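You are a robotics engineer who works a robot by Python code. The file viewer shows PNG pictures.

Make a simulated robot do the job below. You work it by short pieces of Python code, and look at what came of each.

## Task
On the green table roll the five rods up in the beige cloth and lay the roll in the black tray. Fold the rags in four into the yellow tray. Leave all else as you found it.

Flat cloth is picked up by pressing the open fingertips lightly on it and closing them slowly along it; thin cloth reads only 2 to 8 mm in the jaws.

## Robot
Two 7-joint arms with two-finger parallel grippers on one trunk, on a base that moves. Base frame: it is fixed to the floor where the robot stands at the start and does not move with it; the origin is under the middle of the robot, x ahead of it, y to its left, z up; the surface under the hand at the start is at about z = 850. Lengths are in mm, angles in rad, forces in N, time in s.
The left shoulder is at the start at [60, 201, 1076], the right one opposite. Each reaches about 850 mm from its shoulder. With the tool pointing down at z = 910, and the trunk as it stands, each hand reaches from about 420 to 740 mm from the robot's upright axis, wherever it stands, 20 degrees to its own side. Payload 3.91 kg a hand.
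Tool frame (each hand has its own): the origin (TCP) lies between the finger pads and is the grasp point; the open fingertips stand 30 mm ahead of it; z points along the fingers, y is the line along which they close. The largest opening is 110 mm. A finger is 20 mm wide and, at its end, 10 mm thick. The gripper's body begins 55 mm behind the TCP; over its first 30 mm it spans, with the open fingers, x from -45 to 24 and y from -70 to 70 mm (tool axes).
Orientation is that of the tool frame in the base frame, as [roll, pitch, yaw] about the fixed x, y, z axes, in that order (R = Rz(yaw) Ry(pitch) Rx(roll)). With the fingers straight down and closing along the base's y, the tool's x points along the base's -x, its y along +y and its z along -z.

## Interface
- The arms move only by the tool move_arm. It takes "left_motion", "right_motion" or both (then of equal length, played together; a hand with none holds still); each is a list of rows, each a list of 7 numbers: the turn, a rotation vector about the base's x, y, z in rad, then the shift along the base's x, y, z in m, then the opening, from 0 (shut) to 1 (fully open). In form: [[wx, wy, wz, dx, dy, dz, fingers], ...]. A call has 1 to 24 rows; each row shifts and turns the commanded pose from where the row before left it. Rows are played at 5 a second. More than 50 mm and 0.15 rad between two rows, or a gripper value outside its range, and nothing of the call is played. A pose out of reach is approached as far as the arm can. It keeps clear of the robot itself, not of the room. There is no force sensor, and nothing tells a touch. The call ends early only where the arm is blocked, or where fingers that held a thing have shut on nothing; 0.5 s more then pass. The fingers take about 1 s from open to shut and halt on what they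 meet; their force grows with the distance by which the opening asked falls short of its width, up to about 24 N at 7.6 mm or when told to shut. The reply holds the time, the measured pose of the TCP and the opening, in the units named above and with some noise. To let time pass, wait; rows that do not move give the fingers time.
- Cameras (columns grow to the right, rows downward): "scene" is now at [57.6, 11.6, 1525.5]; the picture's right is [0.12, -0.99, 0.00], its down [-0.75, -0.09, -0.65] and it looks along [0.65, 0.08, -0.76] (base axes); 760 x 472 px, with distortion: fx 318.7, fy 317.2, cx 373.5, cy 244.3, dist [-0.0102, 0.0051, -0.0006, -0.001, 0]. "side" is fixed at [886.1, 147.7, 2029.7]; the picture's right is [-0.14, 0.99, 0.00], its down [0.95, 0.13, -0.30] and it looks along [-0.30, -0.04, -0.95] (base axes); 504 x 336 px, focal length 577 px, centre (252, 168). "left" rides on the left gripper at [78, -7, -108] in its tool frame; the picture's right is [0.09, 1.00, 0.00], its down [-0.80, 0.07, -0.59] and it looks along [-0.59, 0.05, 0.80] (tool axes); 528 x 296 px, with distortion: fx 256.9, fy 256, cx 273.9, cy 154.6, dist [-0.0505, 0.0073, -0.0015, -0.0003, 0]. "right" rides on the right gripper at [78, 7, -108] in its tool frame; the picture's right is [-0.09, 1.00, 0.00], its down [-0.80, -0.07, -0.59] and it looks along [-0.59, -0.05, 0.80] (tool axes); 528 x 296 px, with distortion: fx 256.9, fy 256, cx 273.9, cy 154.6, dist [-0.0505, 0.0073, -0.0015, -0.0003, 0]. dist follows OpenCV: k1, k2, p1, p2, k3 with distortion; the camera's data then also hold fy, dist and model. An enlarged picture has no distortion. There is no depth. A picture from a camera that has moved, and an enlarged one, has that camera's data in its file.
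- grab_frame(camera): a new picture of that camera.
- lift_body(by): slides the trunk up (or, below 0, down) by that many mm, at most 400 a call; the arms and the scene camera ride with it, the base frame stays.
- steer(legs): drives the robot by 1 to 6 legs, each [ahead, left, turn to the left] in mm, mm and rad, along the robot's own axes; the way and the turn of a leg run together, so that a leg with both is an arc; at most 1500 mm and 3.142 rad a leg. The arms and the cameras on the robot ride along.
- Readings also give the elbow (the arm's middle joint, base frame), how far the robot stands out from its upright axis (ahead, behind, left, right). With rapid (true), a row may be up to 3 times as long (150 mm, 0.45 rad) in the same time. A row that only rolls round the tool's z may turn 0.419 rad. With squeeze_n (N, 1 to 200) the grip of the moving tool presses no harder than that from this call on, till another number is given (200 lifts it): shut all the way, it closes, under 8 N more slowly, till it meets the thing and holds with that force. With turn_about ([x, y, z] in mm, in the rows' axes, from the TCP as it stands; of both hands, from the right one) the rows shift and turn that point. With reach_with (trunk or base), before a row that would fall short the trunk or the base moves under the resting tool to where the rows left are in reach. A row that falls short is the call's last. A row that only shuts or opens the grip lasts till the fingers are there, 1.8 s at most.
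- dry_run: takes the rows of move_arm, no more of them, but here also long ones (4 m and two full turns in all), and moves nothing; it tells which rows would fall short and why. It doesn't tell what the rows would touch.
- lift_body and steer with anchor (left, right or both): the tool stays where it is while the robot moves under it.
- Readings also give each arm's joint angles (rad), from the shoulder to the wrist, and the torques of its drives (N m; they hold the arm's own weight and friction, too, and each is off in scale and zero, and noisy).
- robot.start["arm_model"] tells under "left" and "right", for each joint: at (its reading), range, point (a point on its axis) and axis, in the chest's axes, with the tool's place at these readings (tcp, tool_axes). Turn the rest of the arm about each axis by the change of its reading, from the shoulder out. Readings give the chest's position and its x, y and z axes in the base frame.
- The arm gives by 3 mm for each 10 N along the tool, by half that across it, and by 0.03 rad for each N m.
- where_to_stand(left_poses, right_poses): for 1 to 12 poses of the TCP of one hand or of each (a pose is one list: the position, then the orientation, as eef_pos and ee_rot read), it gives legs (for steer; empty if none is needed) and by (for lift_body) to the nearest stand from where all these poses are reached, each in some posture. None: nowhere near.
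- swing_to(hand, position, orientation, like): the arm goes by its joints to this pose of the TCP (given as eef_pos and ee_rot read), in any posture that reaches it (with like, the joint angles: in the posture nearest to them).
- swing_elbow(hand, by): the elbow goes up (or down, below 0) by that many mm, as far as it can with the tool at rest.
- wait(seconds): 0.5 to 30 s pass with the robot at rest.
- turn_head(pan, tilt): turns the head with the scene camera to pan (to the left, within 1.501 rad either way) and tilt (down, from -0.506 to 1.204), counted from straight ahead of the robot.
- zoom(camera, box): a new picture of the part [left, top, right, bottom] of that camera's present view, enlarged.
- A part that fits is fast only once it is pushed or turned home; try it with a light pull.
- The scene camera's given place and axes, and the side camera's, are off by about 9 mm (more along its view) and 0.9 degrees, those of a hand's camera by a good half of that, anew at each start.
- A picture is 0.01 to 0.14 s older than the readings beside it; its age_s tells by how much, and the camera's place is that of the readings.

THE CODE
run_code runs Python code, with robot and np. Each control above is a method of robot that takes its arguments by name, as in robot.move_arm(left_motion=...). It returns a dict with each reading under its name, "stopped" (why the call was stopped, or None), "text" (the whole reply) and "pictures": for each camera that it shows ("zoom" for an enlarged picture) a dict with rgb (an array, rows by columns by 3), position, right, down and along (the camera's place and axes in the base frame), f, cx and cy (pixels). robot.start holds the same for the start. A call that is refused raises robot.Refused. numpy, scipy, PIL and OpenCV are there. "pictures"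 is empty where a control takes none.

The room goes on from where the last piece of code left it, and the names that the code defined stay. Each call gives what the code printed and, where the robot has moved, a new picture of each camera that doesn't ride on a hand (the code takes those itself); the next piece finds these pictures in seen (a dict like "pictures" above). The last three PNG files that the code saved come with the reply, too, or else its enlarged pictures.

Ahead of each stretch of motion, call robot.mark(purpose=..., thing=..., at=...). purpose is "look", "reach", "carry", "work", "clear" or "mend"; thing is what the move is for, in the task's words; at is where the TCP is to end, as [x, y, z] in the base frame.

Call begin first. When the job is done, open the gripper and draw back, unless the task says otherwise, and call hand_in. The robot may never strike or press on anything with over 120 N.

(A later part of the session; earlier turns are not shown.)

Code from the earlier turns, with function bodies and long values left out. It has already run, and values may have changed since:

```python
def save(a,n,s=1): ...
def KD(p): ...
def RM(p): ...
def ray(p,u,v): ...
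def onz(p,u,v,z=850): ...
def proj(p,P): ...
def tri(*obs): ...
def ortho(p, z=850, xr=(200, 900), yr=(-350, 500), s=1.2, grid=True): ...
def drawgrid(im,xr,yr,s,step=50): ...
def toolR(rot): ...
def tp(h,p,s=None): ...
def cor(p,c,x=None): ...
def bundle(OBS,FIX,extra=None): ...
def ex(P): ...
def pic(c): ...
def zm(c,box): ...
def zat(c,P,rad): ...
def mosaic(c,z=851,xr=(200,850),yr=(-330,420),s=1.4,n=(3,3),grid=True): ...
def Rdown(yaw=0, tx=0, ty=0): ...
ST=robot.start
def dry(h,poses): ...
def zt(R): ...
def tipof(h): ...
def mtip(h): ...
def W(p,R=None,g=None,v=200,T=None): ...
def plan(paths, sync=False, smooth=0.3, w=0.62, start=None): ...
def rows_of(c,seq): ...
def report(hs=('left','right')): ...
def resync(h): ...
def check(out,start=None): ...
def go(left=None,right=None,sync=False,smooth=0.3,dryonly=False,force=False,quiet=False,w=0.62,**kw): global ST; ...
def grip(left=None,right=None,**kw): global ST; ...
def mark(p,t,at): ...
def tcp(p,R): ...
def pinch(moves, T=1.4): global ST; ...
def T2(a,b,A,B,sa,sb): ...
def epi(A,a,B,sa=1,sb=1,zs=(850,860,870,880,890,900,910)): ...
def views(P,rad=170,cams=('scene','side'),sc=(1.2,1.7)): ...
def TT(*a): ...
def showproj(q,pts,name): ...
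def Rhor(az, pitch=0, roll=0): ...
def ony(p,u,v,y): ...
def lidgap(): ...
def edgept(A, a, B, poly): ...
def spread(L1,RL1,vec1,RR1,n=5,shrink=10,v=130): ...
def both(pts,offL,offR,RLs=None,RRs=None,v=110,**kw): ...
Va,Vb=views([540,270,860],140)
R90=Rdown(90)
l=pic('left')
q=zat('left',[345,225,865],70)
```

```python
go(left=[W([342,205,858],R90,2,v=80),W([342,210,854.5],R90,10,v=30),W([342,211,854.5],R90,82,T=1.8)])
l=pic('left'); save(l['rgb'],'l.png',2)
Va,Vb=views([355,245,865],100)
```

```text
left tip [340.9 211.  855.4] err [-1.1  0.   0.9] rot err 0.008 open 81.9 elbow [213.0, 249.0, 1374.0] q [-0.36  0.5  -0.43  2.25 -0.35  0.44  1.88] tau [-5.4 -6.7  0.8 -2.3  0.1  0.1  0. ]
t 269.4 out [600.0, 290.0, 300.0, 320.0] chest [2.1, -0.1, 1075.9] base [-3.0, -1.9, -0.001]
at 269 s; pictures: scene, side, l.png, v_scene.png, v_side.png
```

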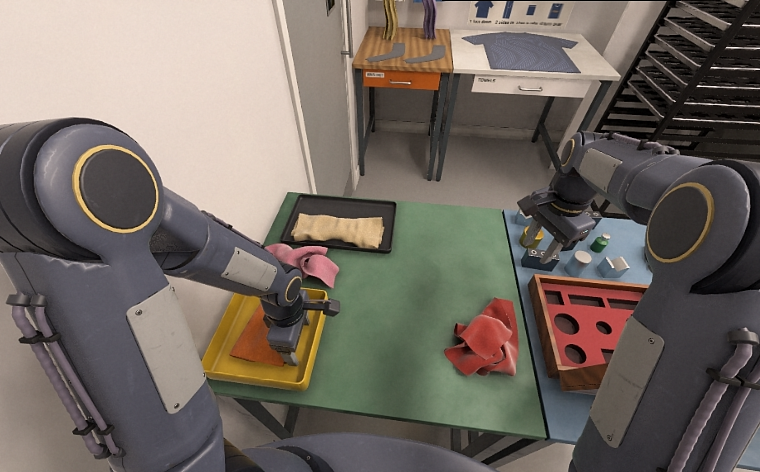

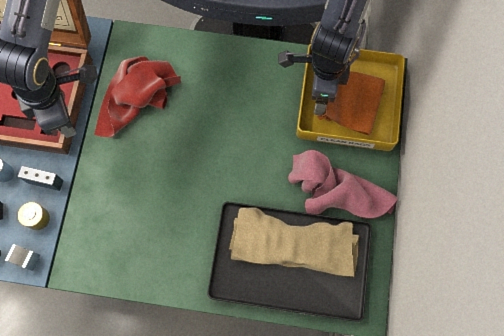

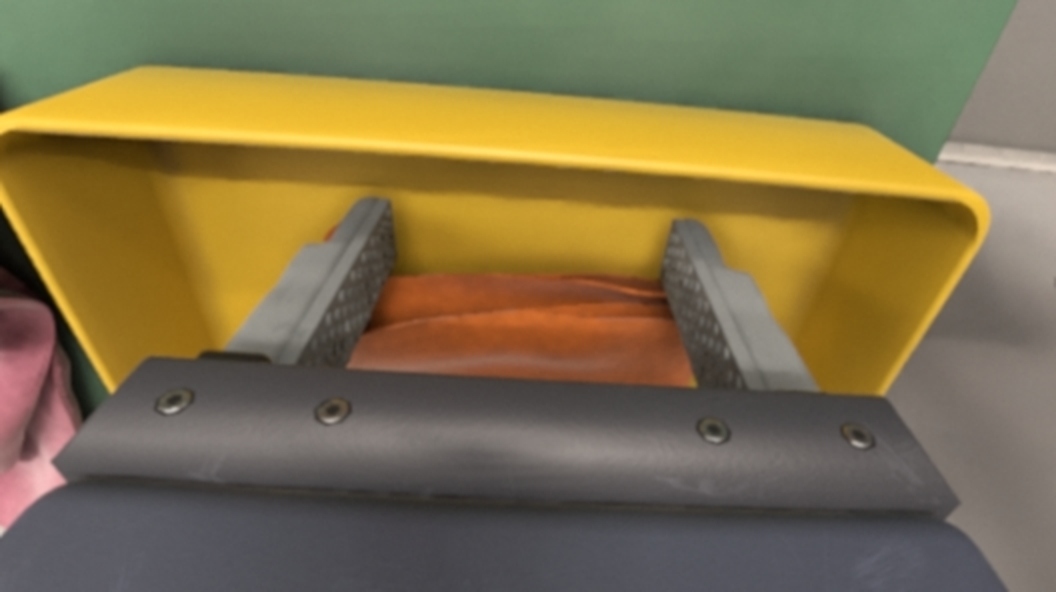

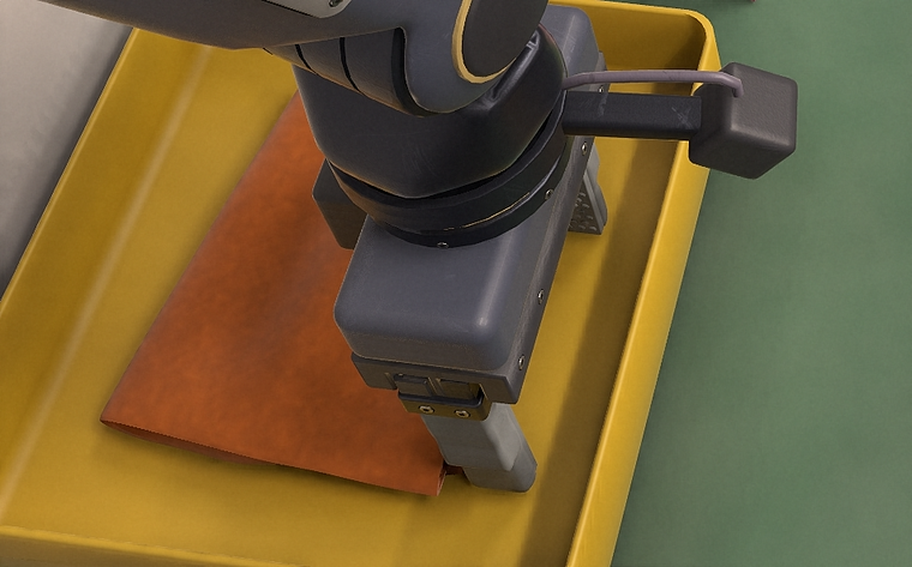

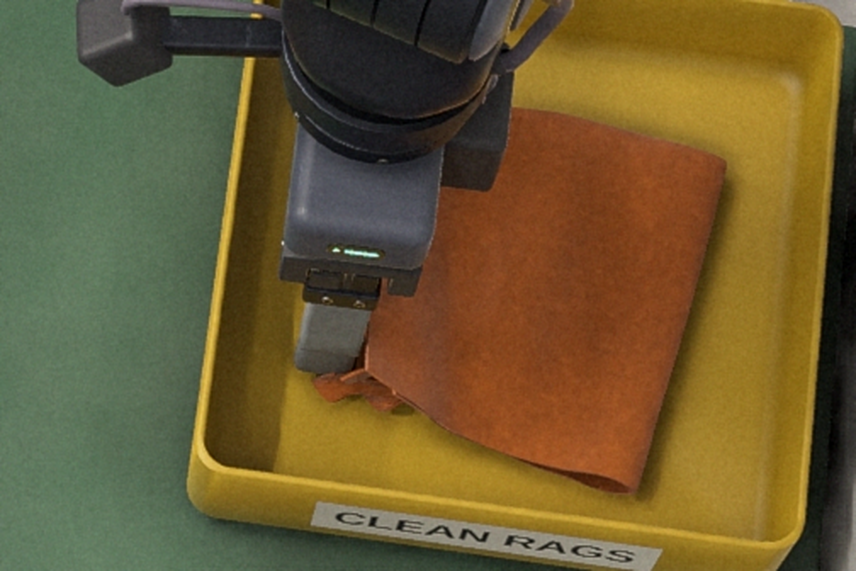

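```python
mark('reach','pink rag',tcp([505,177,850],R90))
go(left=[W([342,206,866],R90,74,v=50),W([346,203,915],R90,66,v=120),W([440,188,935],R90,45),W([503,177,905],R90,38,v=150)])
lp=pic('left'); lp['s']=2; save(lp['rgb'],'l.png',2)
Va,Vb=views([410,230,865],150)
```

```text
left tip [502.  176.5 905.4] err [-1.  -0.5  0.4] rot err 0.005 open 38.2 elbow [266.0, 226.0, 1343.0] q [-0.32  0.7  -0.31  1.63 -0.2   0.87  1.79] tau [-7.8 -9.7  0.9 -4.1  0.  -0.1  0. ]
t 272.0 out [600.0, 290.0, 290.0, 320.0] chest [2.4, -0.1, 1075.8] base [-3.0, -1.9, -0.001]
at 272 s; pictures: scene, side, l.png, v_scene.png, v_side.png
```

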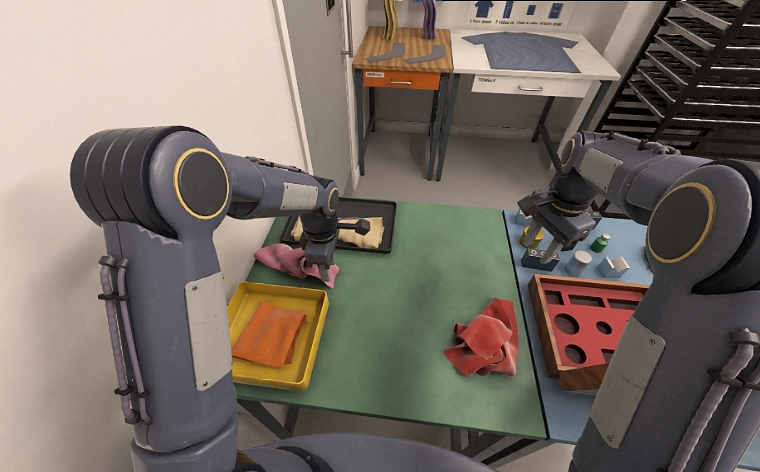

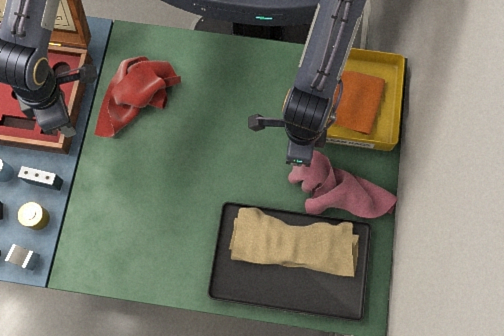

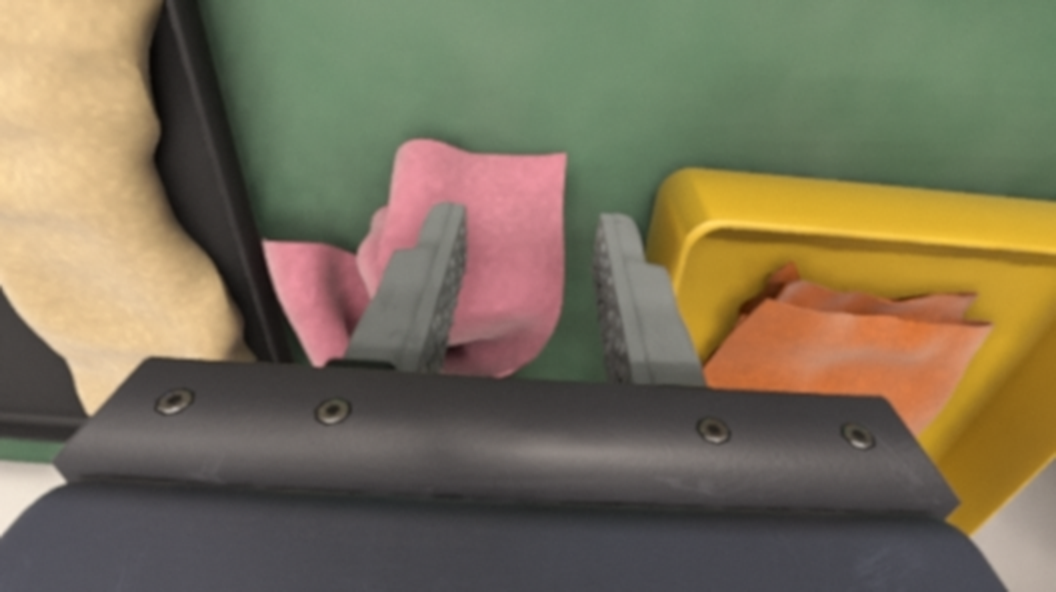

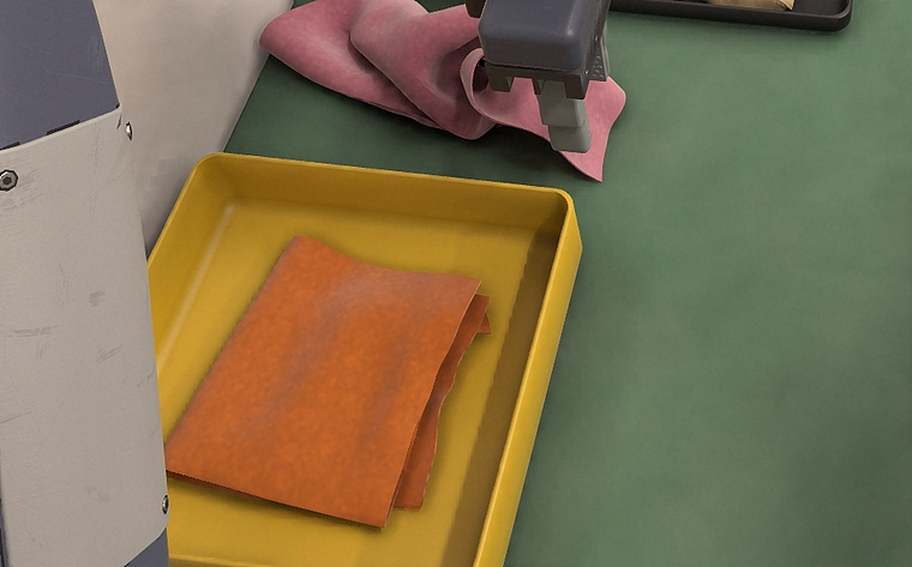

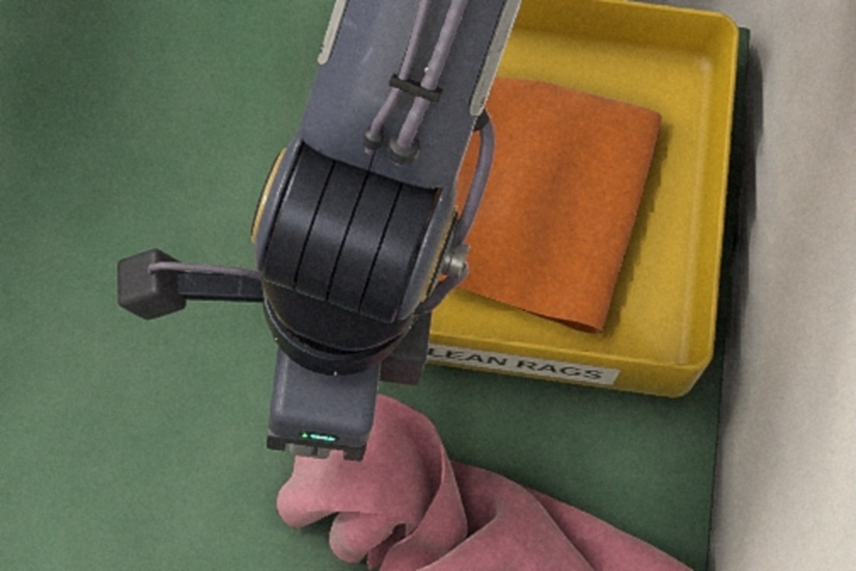

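```python
P1=TT((lp,(566,153)),(Va,(601,181)))
for uv in [(566,153),(520,154),(470,152),(430,141),(400,147),(564,220)]:
    print(uv,onz(lp,uv[0]/2,uv[1]/2,852))
TT((lp,(410,141)),(Va,(626,95)))
TT((lp,(990,323)),(Va,(385,527)));TT((lp,(976,293)),(Va,(421,508)));TT((lp,(770,298)),(Va,(481,279)));TT((lp,(793,264)),(Va,(490,333)))
```

```text
[490.9 170.  852.4] [0.1 0.1]
(566, 153) [490.872 170.01  852.   ]
(520, 154) [508.121 171.91  852.   ]
(470, 152) [526.951 172.735 852.   ]
(430, 141) [541.85  169.747 852.   ]
(400, 147) [553.248 172.953 852.   ]
(564, 220) [488.697 197.94  852.   ]
[546.8 166.4 861.9] [0.4 0.4]
[282.7 229.6 857.6] [0.1 0.1]
[295.1 216.5 853.1] [0. 0.]
[406.4 212.3 878.4] [1. 1.]
[388.7 207.7 855.1] [0.4 0.4]
at 272 s; pictures: none, as the robot has not moved
```

```python
go(left=[W([506.5,181,862],R90,38,v=120),W([506.5,181,849.3],R90,38,v=35)])
pinch({'left':[0,0,0]},T=1.8)
l=pic('left'); save(l['rgb'],'l.png',2)
q=zat('scene',[506,181,865],70); save(q['rgb'],'s.png',1.2)
```

```text
left tip [506.  180.4 852.7] err [-0.5 -0.6  3.4] rot err 0.006 open 38.0 elbow [295.0, 220.0, 1318.0] q [-0.27  0.81 -0.31  1.64 -0.19  0.74  1.77] tau [-5.5 -8.4  0.3 -2.3 -0.  -0.1 -0. ]
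t 273.4 out [600.0, 290.0, 290.0, 320.0] chest [2.2, -0.3, 1076.0] base [-3.0, -1.9, -0.001]
open 4.4 41.9 None
at 282 s; pictures: scene, side, l.png, s.png
```

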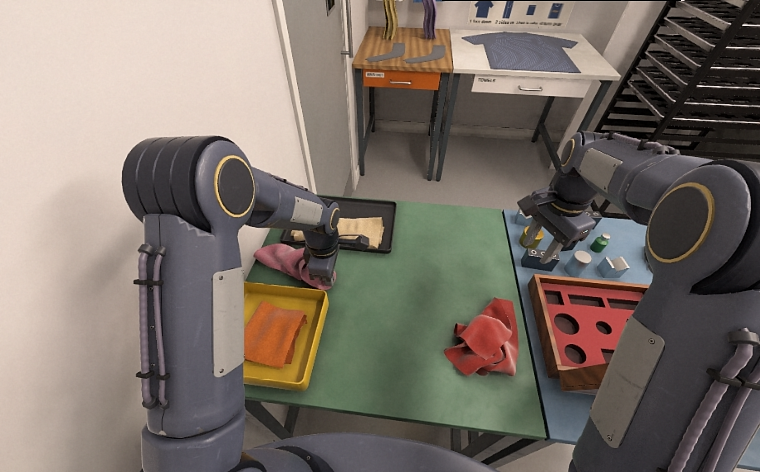

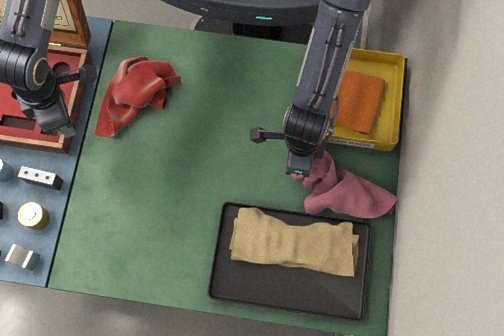

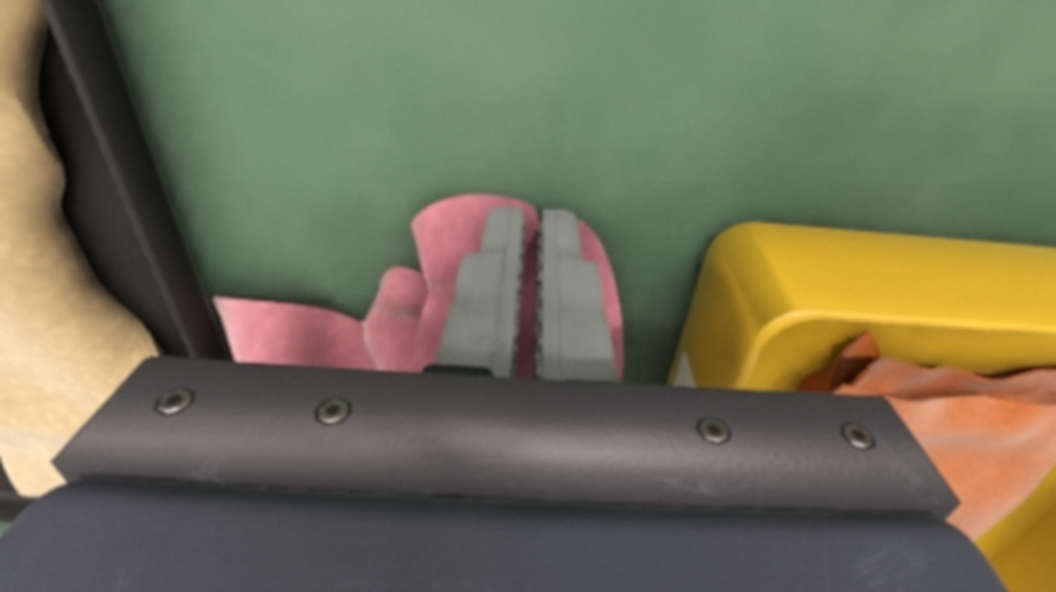

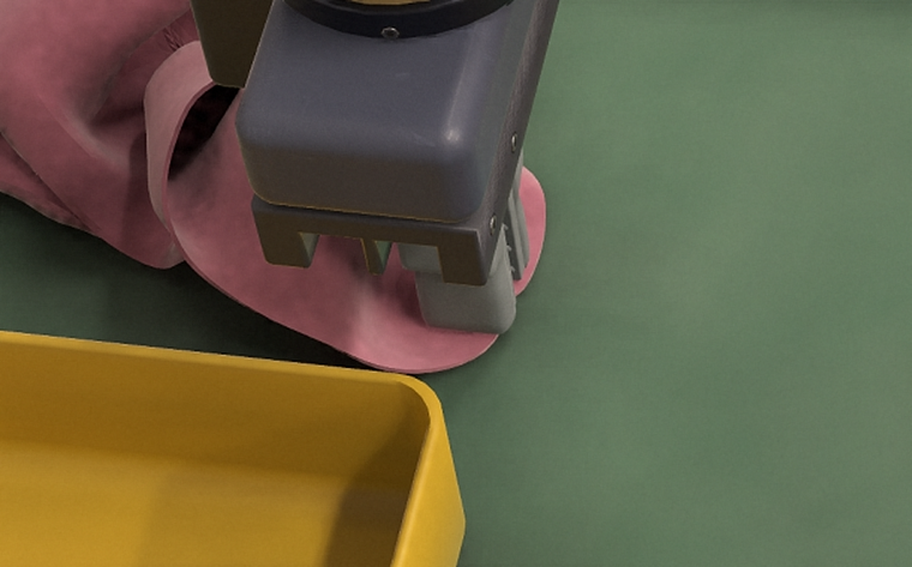

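```python
RLh=Rdown(20,-15)
mark('carry','pink rag',tcp([520,40,1215],RLh))
go(left=[W([506,178,890],R90,v=70),W([508,150,1000],Rdown(65,-5),v=160),W([520,40,1215],RLh,v=170)])
Va,Vb=views([520,40,1050],230,sc=(1.3,1.9))
r=pic('right'); save(r['rgb'],'r.png',2)
```

```text
left tip [ 519.1   39.4 1215.9] err [-0.9 -0.6  0.9] rot err 0.005 open 0.0 elbow [241.0, 221.0, 1361.0] q [-0.41  0.62  0.08  0.83 -0.13  1.73  0.82] tau [ -6.7 -10.3   1.6  -4.6   0.5  -0.2   0. ]
t 285.7 out [600.0, 290.0, 300.0, 320.0] chest [2.5, -0.4, 1075.8] base [-3.0, -1.9, -0.001]
at 286 s; pictures: scene, side, v_scene.png, v_side.png, r.png
```

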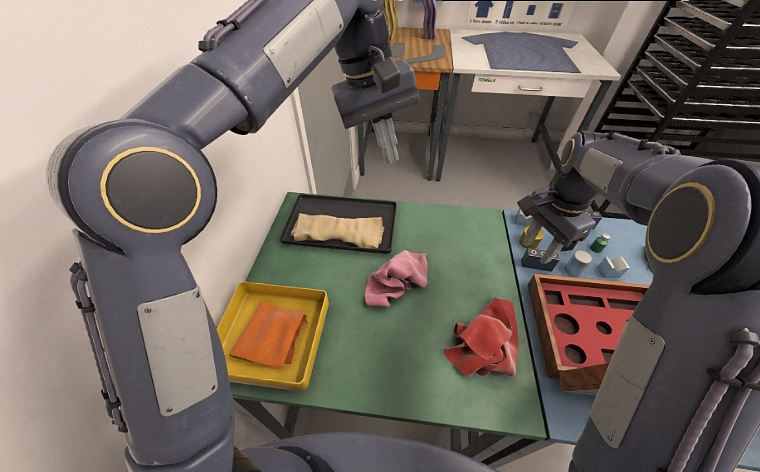

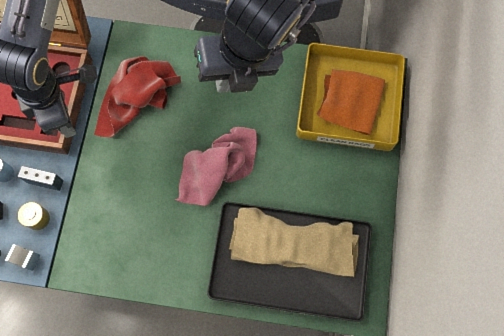

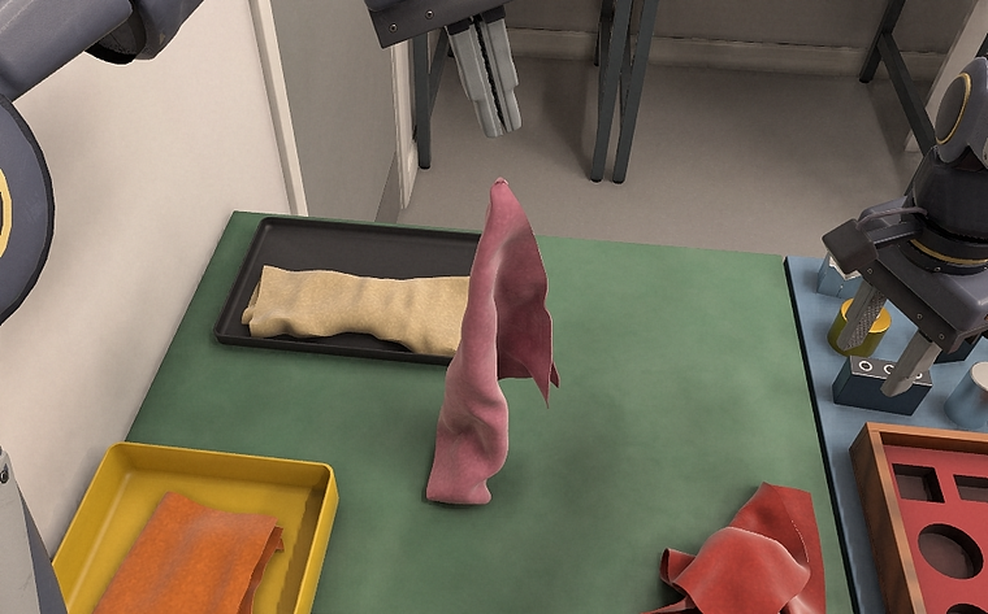

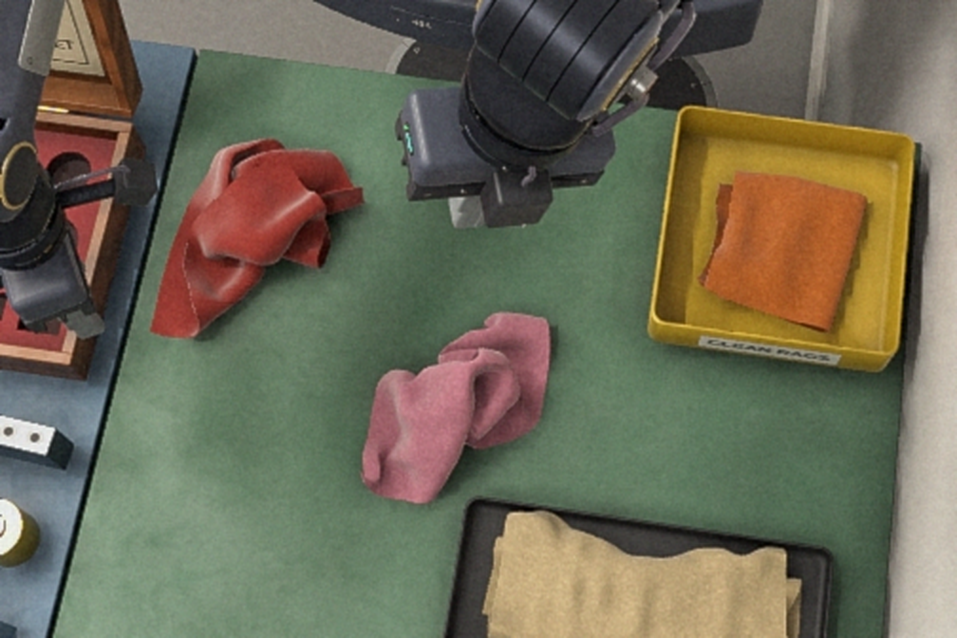

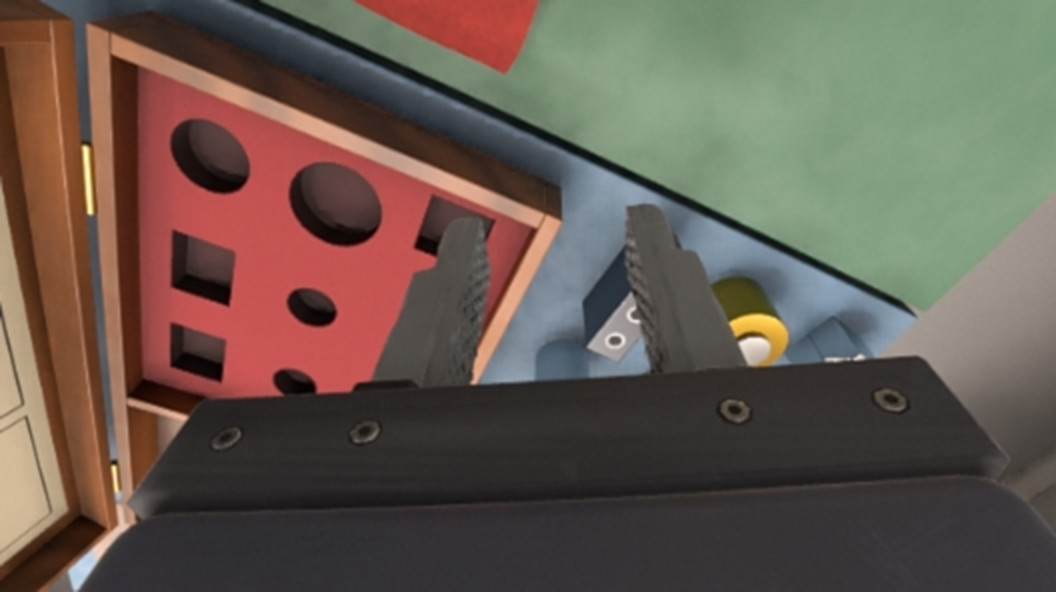

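```python
Va,Vb=views([520,30,870],115,sc=(1.5,2))
lp=zat('left',[520,30,870],115); lp['s']=2; save(lp['rgb'],'l.png',2)
```

```text
at 286 s; pictures: v_scene.png, v_side.png, l.png
```

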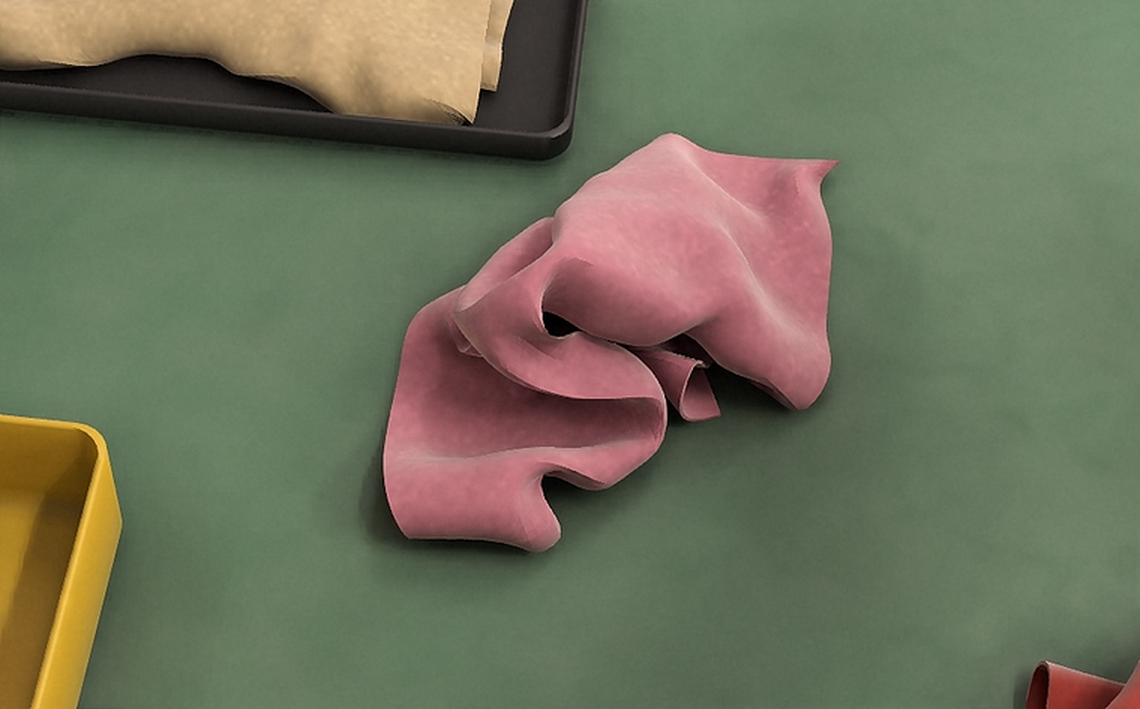

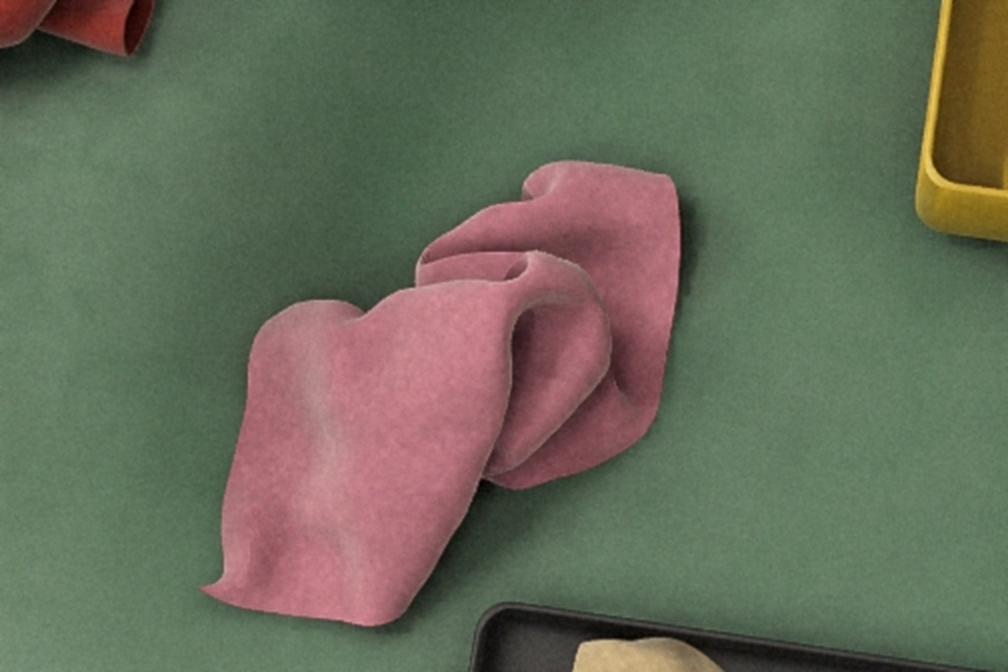

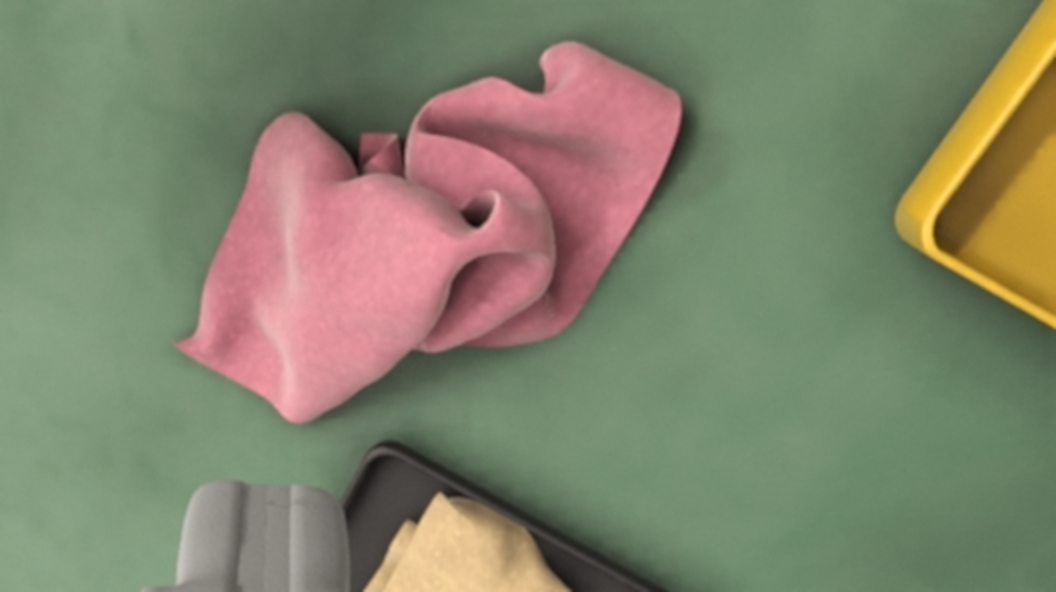

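```python
C1=TT((Va,(838,161)),(Vb,(202,589)),(lp,(176,343)))
TT((Va,(822,183)),(Vb,(223,572)),(lp,(196,328)))
TT((Va,(668,134)),(Vb,(385,624)),(lp,(298,421)))
TT((Va,(800,409)),(lp,(290,113)))
TT((Va,(720,415)),(lp,(362,133)))
TT((Va,(408,538)),(Vb,(670,178)),(lp,(679,95)))
Va,Vb=views([605,-40,860],55,sc=(1.2,1.7))
lp=zat('left',[605,-40,860],55); lp['s']=1.6; save(lp['rgb'],'l.png',1.6)
```

```text
[626.2 -61.  860.2] [1.  0.2 1.2]
[617.7 -55.9 856.2] [1.  0.5 1.4]
[629.3   3.6 862.2] [0.6 2.  1.6]
[522.4 -53.4 849.9] [3.2 3.2]
[516.  -24.9 849.6] [1.9 1.9]
[449.   76.5 860. ] [1.1 3.  2.6]
at 286 s; pictures: v_scene.png, v_side.png, l.png
```

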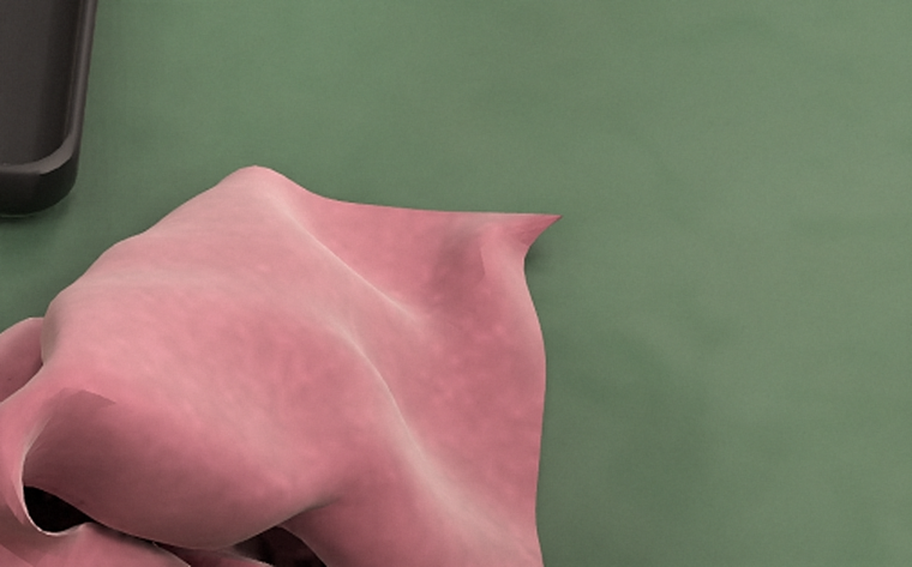

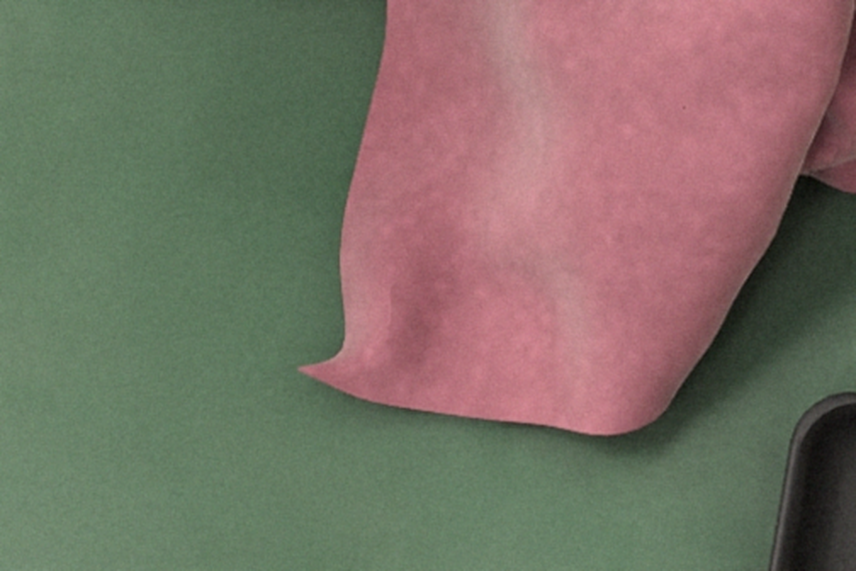

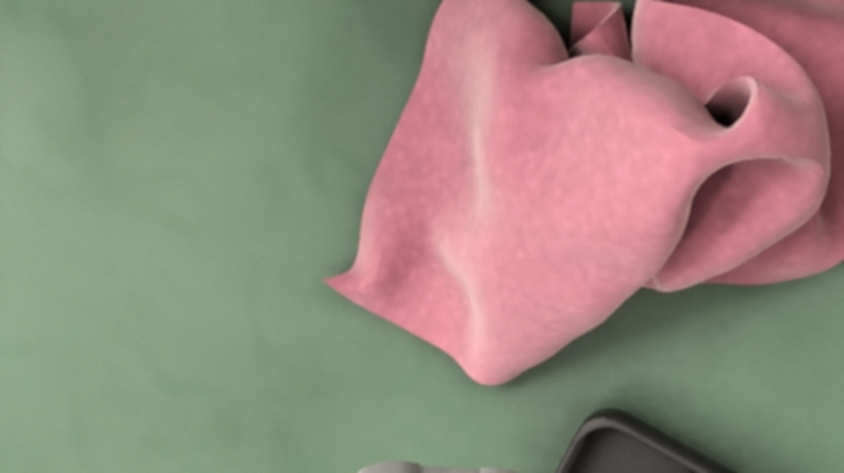

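```python
Rg=Rdown(-90,0,2.8)
mark('mend','pink rag (take its corner again)',tcp([609,-48,850],Rg))
go(left=[W([600,-42,930],Rg,46,v=220),W([609,-47,885],Rg,46,v=120)])
lp=pic('left'); lp['s']=2; save(lp['rgb'],'l.png',2)
```

```text
STOPPED clock: 286.8
left_eef_pos: [519.4, 46.9, 1242.7]
left_ee_rot: [-2.895, -0.087, -2.808]
left_opening: 0.0
left_joint angles: [-0.414, 0.621, 0.08, 0.841, -0.127, 1.719, 0.808]
left_joint torques: [-7.45, -10.4, 1.84, -4.91, 0.3, -0.17, 0.01]
left_elbow: [240.0, 221.0, 1361.0]
right_eef_pos: [538.6, -271.6, 1030.3]
right_ee_rot: [-3.142, 0.0, 2.096]
right_opening: 41.9
right_joint angles: [-0.349, 0.639, -0.602, 1.354, -0.002, 1.182, 0.901]
right_joint torques: [-6.62, -12.26, 0.79, -5.97, 0.05, -0.02, -0.03]
right_elbow: [250.0, -230.0, 1354.0]
left joints allow a turn about the tool's z of: [4.014, -2.443]
trunk travel left (down, up): [-520.0, 70.0]
robot x, y, heading: [-3.0, -1.9, -0.001]
stands out: [600.0, 290.0, 300.0, 320.0]
chest position: [2.6, -0.4, 1075.8]
chest axes: [[1.0, 0.0, -0.0024], [0.0, 1.0, 0.0003], [0.0024, -0.0003, 1.0]]
head pan, tilt: [0.124, 0.859]
stopped in row 1 (left hand): the held thing left the tool; the commanded pose is now the measured one
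left tip [ 519.4   39.2 1213.7] err [-89.6  86.2 328.7] rot err 1.921 open 0.0 elbow [240.0, 221.0, 1361.0] q [-0.41  0.62  0.08  0.84 -0.13  1.72  0.81] tau [ -7.4 -10.4   1.8  -4.9   0.3  -0.2   0. ]
right tip [ 538.6 -271.6 1000.3] err [-1.4 -1.6  0.3] rot err 0.002 open 41.9 elbow [250.0, -230.0, 1354.0] q [-0.35  0.64 -0.6   1.35 -0.    1.18  0.9 ] tau [ -6.6 -12.3   0.8  -6.    0.   -0.   -0. ]
t 286.8 out [600.0, 290.0, 300.0, 320.0] chest [2.6, -0.4, 1075.8] base [-3.0, -1.9, -0.001]
Traceback (most recent call last):
  File "code112", line 3, in <module>
    go(left=[W([600,-42,930],Rg,46,v=220),W([609,-47,885],Rg,46,v=120)])
    ~~^^^^^^^^^^^^^^^^^^^^^^^^^^^^^^^^^^^^^^^^^^^^^^^^^^^^^^^^^^^^^^^^^^
  File "code15", line 71, in go
    raise RuntimeError('stopped')
RuntimeError: stopped
at 287 s; pictures: scene, side
```

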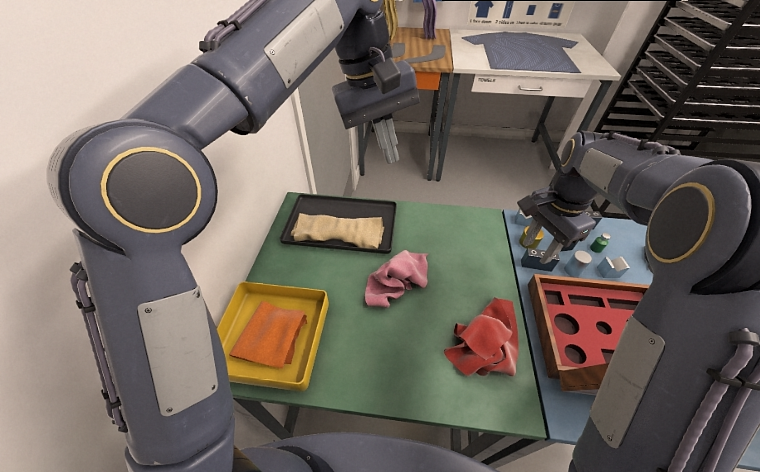

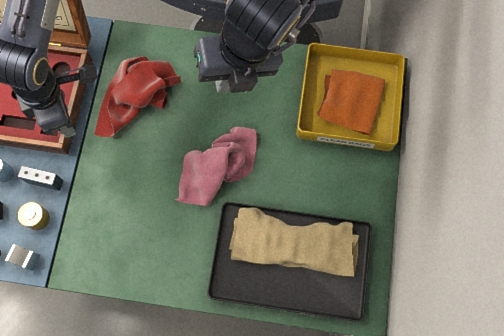

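```python
go(left=[W([600,-42,930],Rg,46,v=220),W([609,-47,885],Rg,46,v=120)])
lp=pic('left'); lp['s']=2; save(lp['rgb'],'l.png',2)
```

```text
left tip [608.6 -47.1 884.4] err [-0.4 -0.1 -0.6] rot err 0.005 open 45.5 elbow [369.0, 129.0, 1192.0] q [-0.34  1.32  0.25  0.69 -0.55  1.38 -0.97] tau [-10.1 -15.7   1.8  -4.2   0.    0.1   0. ]
t 291.4 out [670.0, 290.0, 290.0, 320.0] chest [2.9, -0.7, 1075.8] base [-3.0, -1.9, -0.001]
at 291 s; pictures: scene, side, l.png
```

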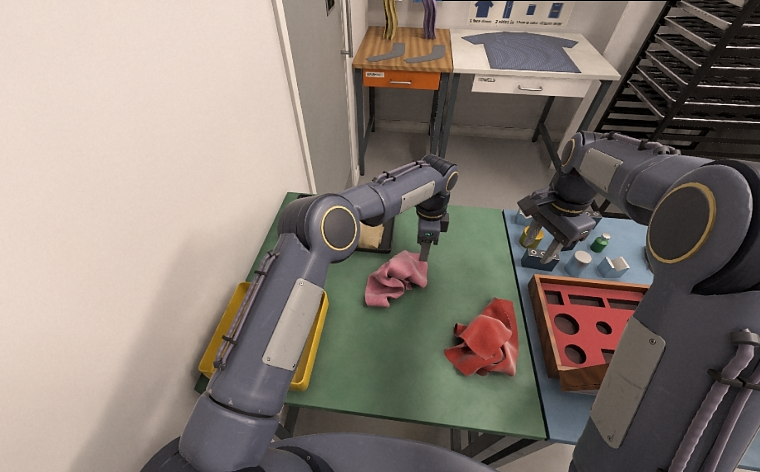

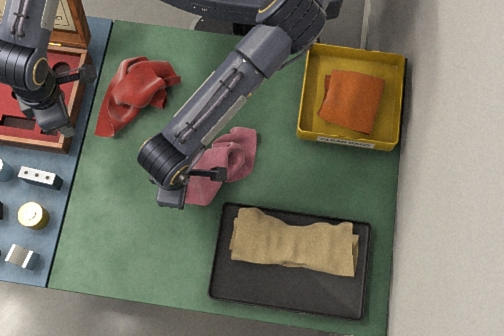

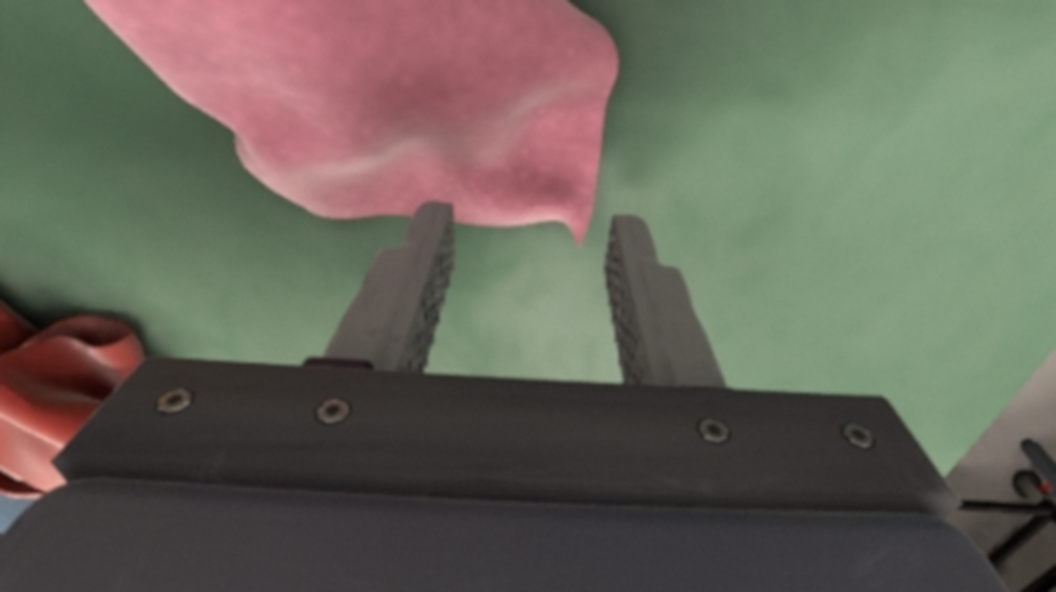

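```python
TT((lp,(581,245)),(Va,(561,215)))
for uv in [(568,222),(500,226),(455,221),(400,215),(596,180),(603,120)]:
    print(uv,onz(lp,uv[0]/2,uv[1]/2,853))
```

```text
[623.3 -60.4 862.8] [0.3 0.3]
(568, 222) [618.04  -56.611 853.   ]
(500, 226) [593.495 -60.871 853.   ]
(455, 221) [576.937 -60.581 853.   ]
(400, 215) [556.64  -60.244 853.   ]
(596, 180) [625.932 -39.738 853.   ]
(603, 120) [625.471 -19.426 853.   ]
at 291 s; pictures: none, as the robot has not moved
```

```python
go(left=[W([608.5,-46,862],Rg,46,v=100),W([608.5,-46,849.2],Rg,46,v=35)])
pinch({'left':[0,0,0]},T=2.0)
report(['left'])
l=pic('left'); save(l['rgb'],'l.png',2)
q=zat('left',mtip('left'),35); save(q['rgb'],'l2.png',1.6)
q=zat('scene',[608,-46,865],60); save(q['rgb'],'s.png',1.2)
```

```text
left tip [607.8 -45.8 851.5] err [-0.7  0.2  2.3] rot err 0.004 open 45.3 elbow [374.0, 129.0, 1179.0] q [-0.32  1.36  0.24  0.72 -0.56  1.31 -0.96] tau [ -9.1 -14.    1.4  -3.2   0.   -0.2   0.1]
t 292.5 out [670.0, 290.0, 290.0, 320.0] chest [2.8, -0.7, 1075.8] base [-3.0, -1.9, -0.001]
open 3.5 41.9 None
left tip [608.5 -46.  851.3] err [ 0.  -0.   2.1] rot err 0.004 open 3.5 elbow [374.0, 127.0, 1177.0] q [-0.32  1.36  0.24  0.7  -0.55  1.32 -0.96] tau [ -8.9 -13.8   1.5  -3.6  -0.1   0.    0. ]
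t 296.8 out [680.0, 290.0, 290.0, 320.0] chest [2.7, -0.7, 1075.8] base [-3.0, -1.9, -0.001]
at 297 s; pictures: scene, side, l.png, l2.png, s.png
```

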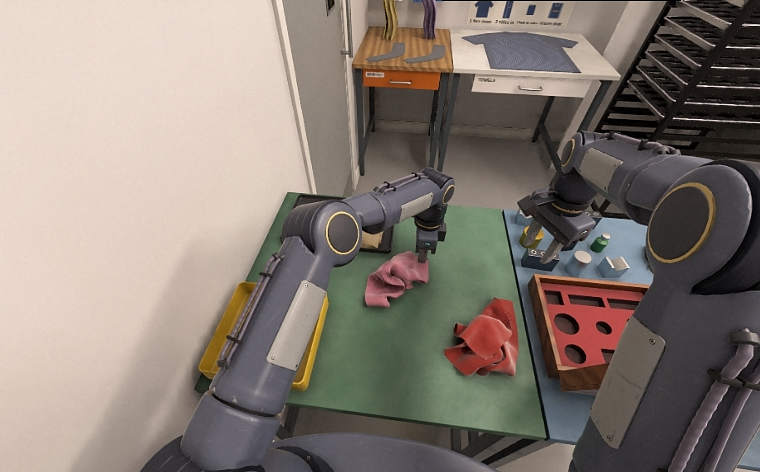

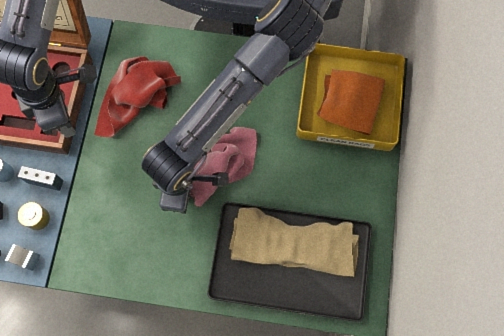

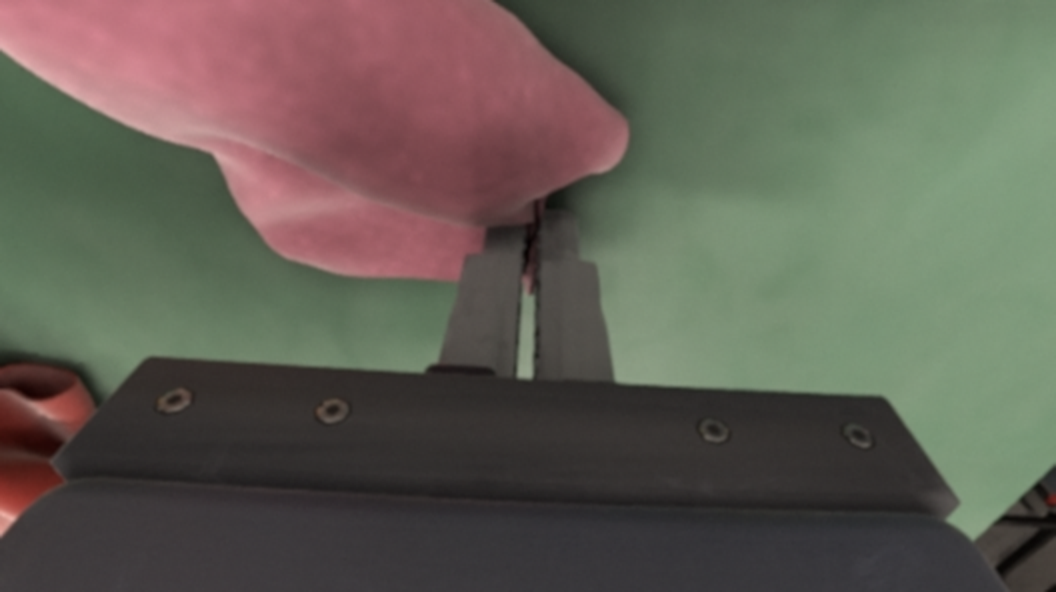

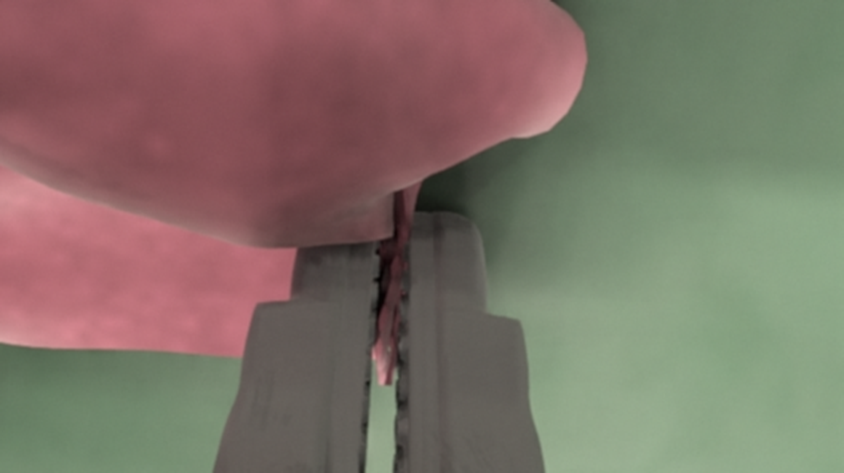

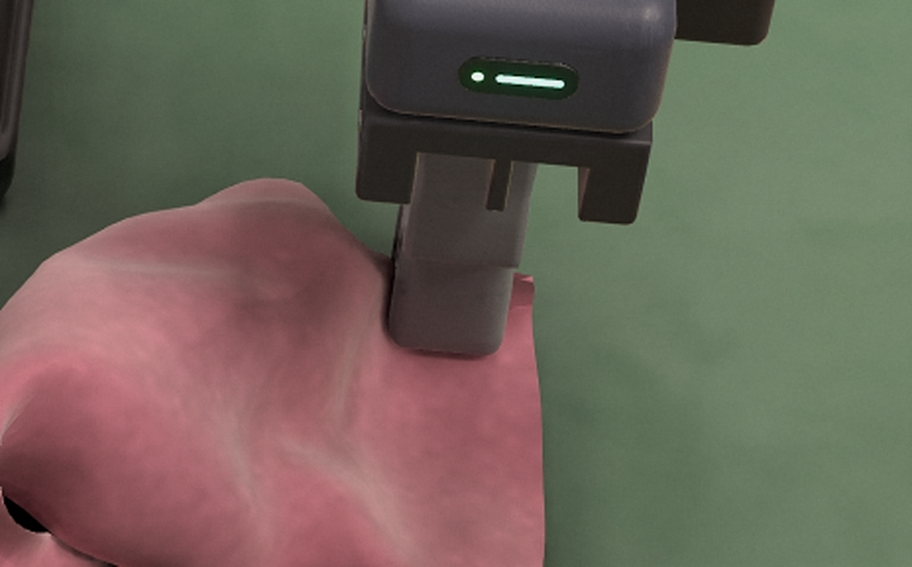

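```python
RLh=Rdown(-10,-15)
mark('carry','pink rag',tcp([525,40,1225],RLh))
go(left=[W([602,-43,890],Rg,v=70),W([560,-10,1030],Rdown(-60,-5),v=150),W([525,40,1225],RLh,v=150)])
robot.wait(seconds=0.6)
Va,Vb=views([520,40,1050],230,sc=(1.3,1.9))
lp=pic('left'); lp['s']=2; save(lp['rgb'],'l.png',2)
```

```text
left tip [ 524.6   39.8 1225.5] err [-0.4 -0.2  0.5] rot err 0.002 open 3.2 elbow [250.0, 220.0, 1354.0] q [-0.39  0.65  0.15  0.75 -0.17  1.78  0.3 ] tau [ -7.  -10.3   1.6  -4.9   0.3  -0.1   0. ]
t 300.7 out [600.0, 290.0, 300.0, 320.0] chest [2.5, -0.4, 1075.6] base [-3.0, -1.9, -0.001]
at 302 s; pictures: scene, side, v_scene.png, v_side.png, l.png
```

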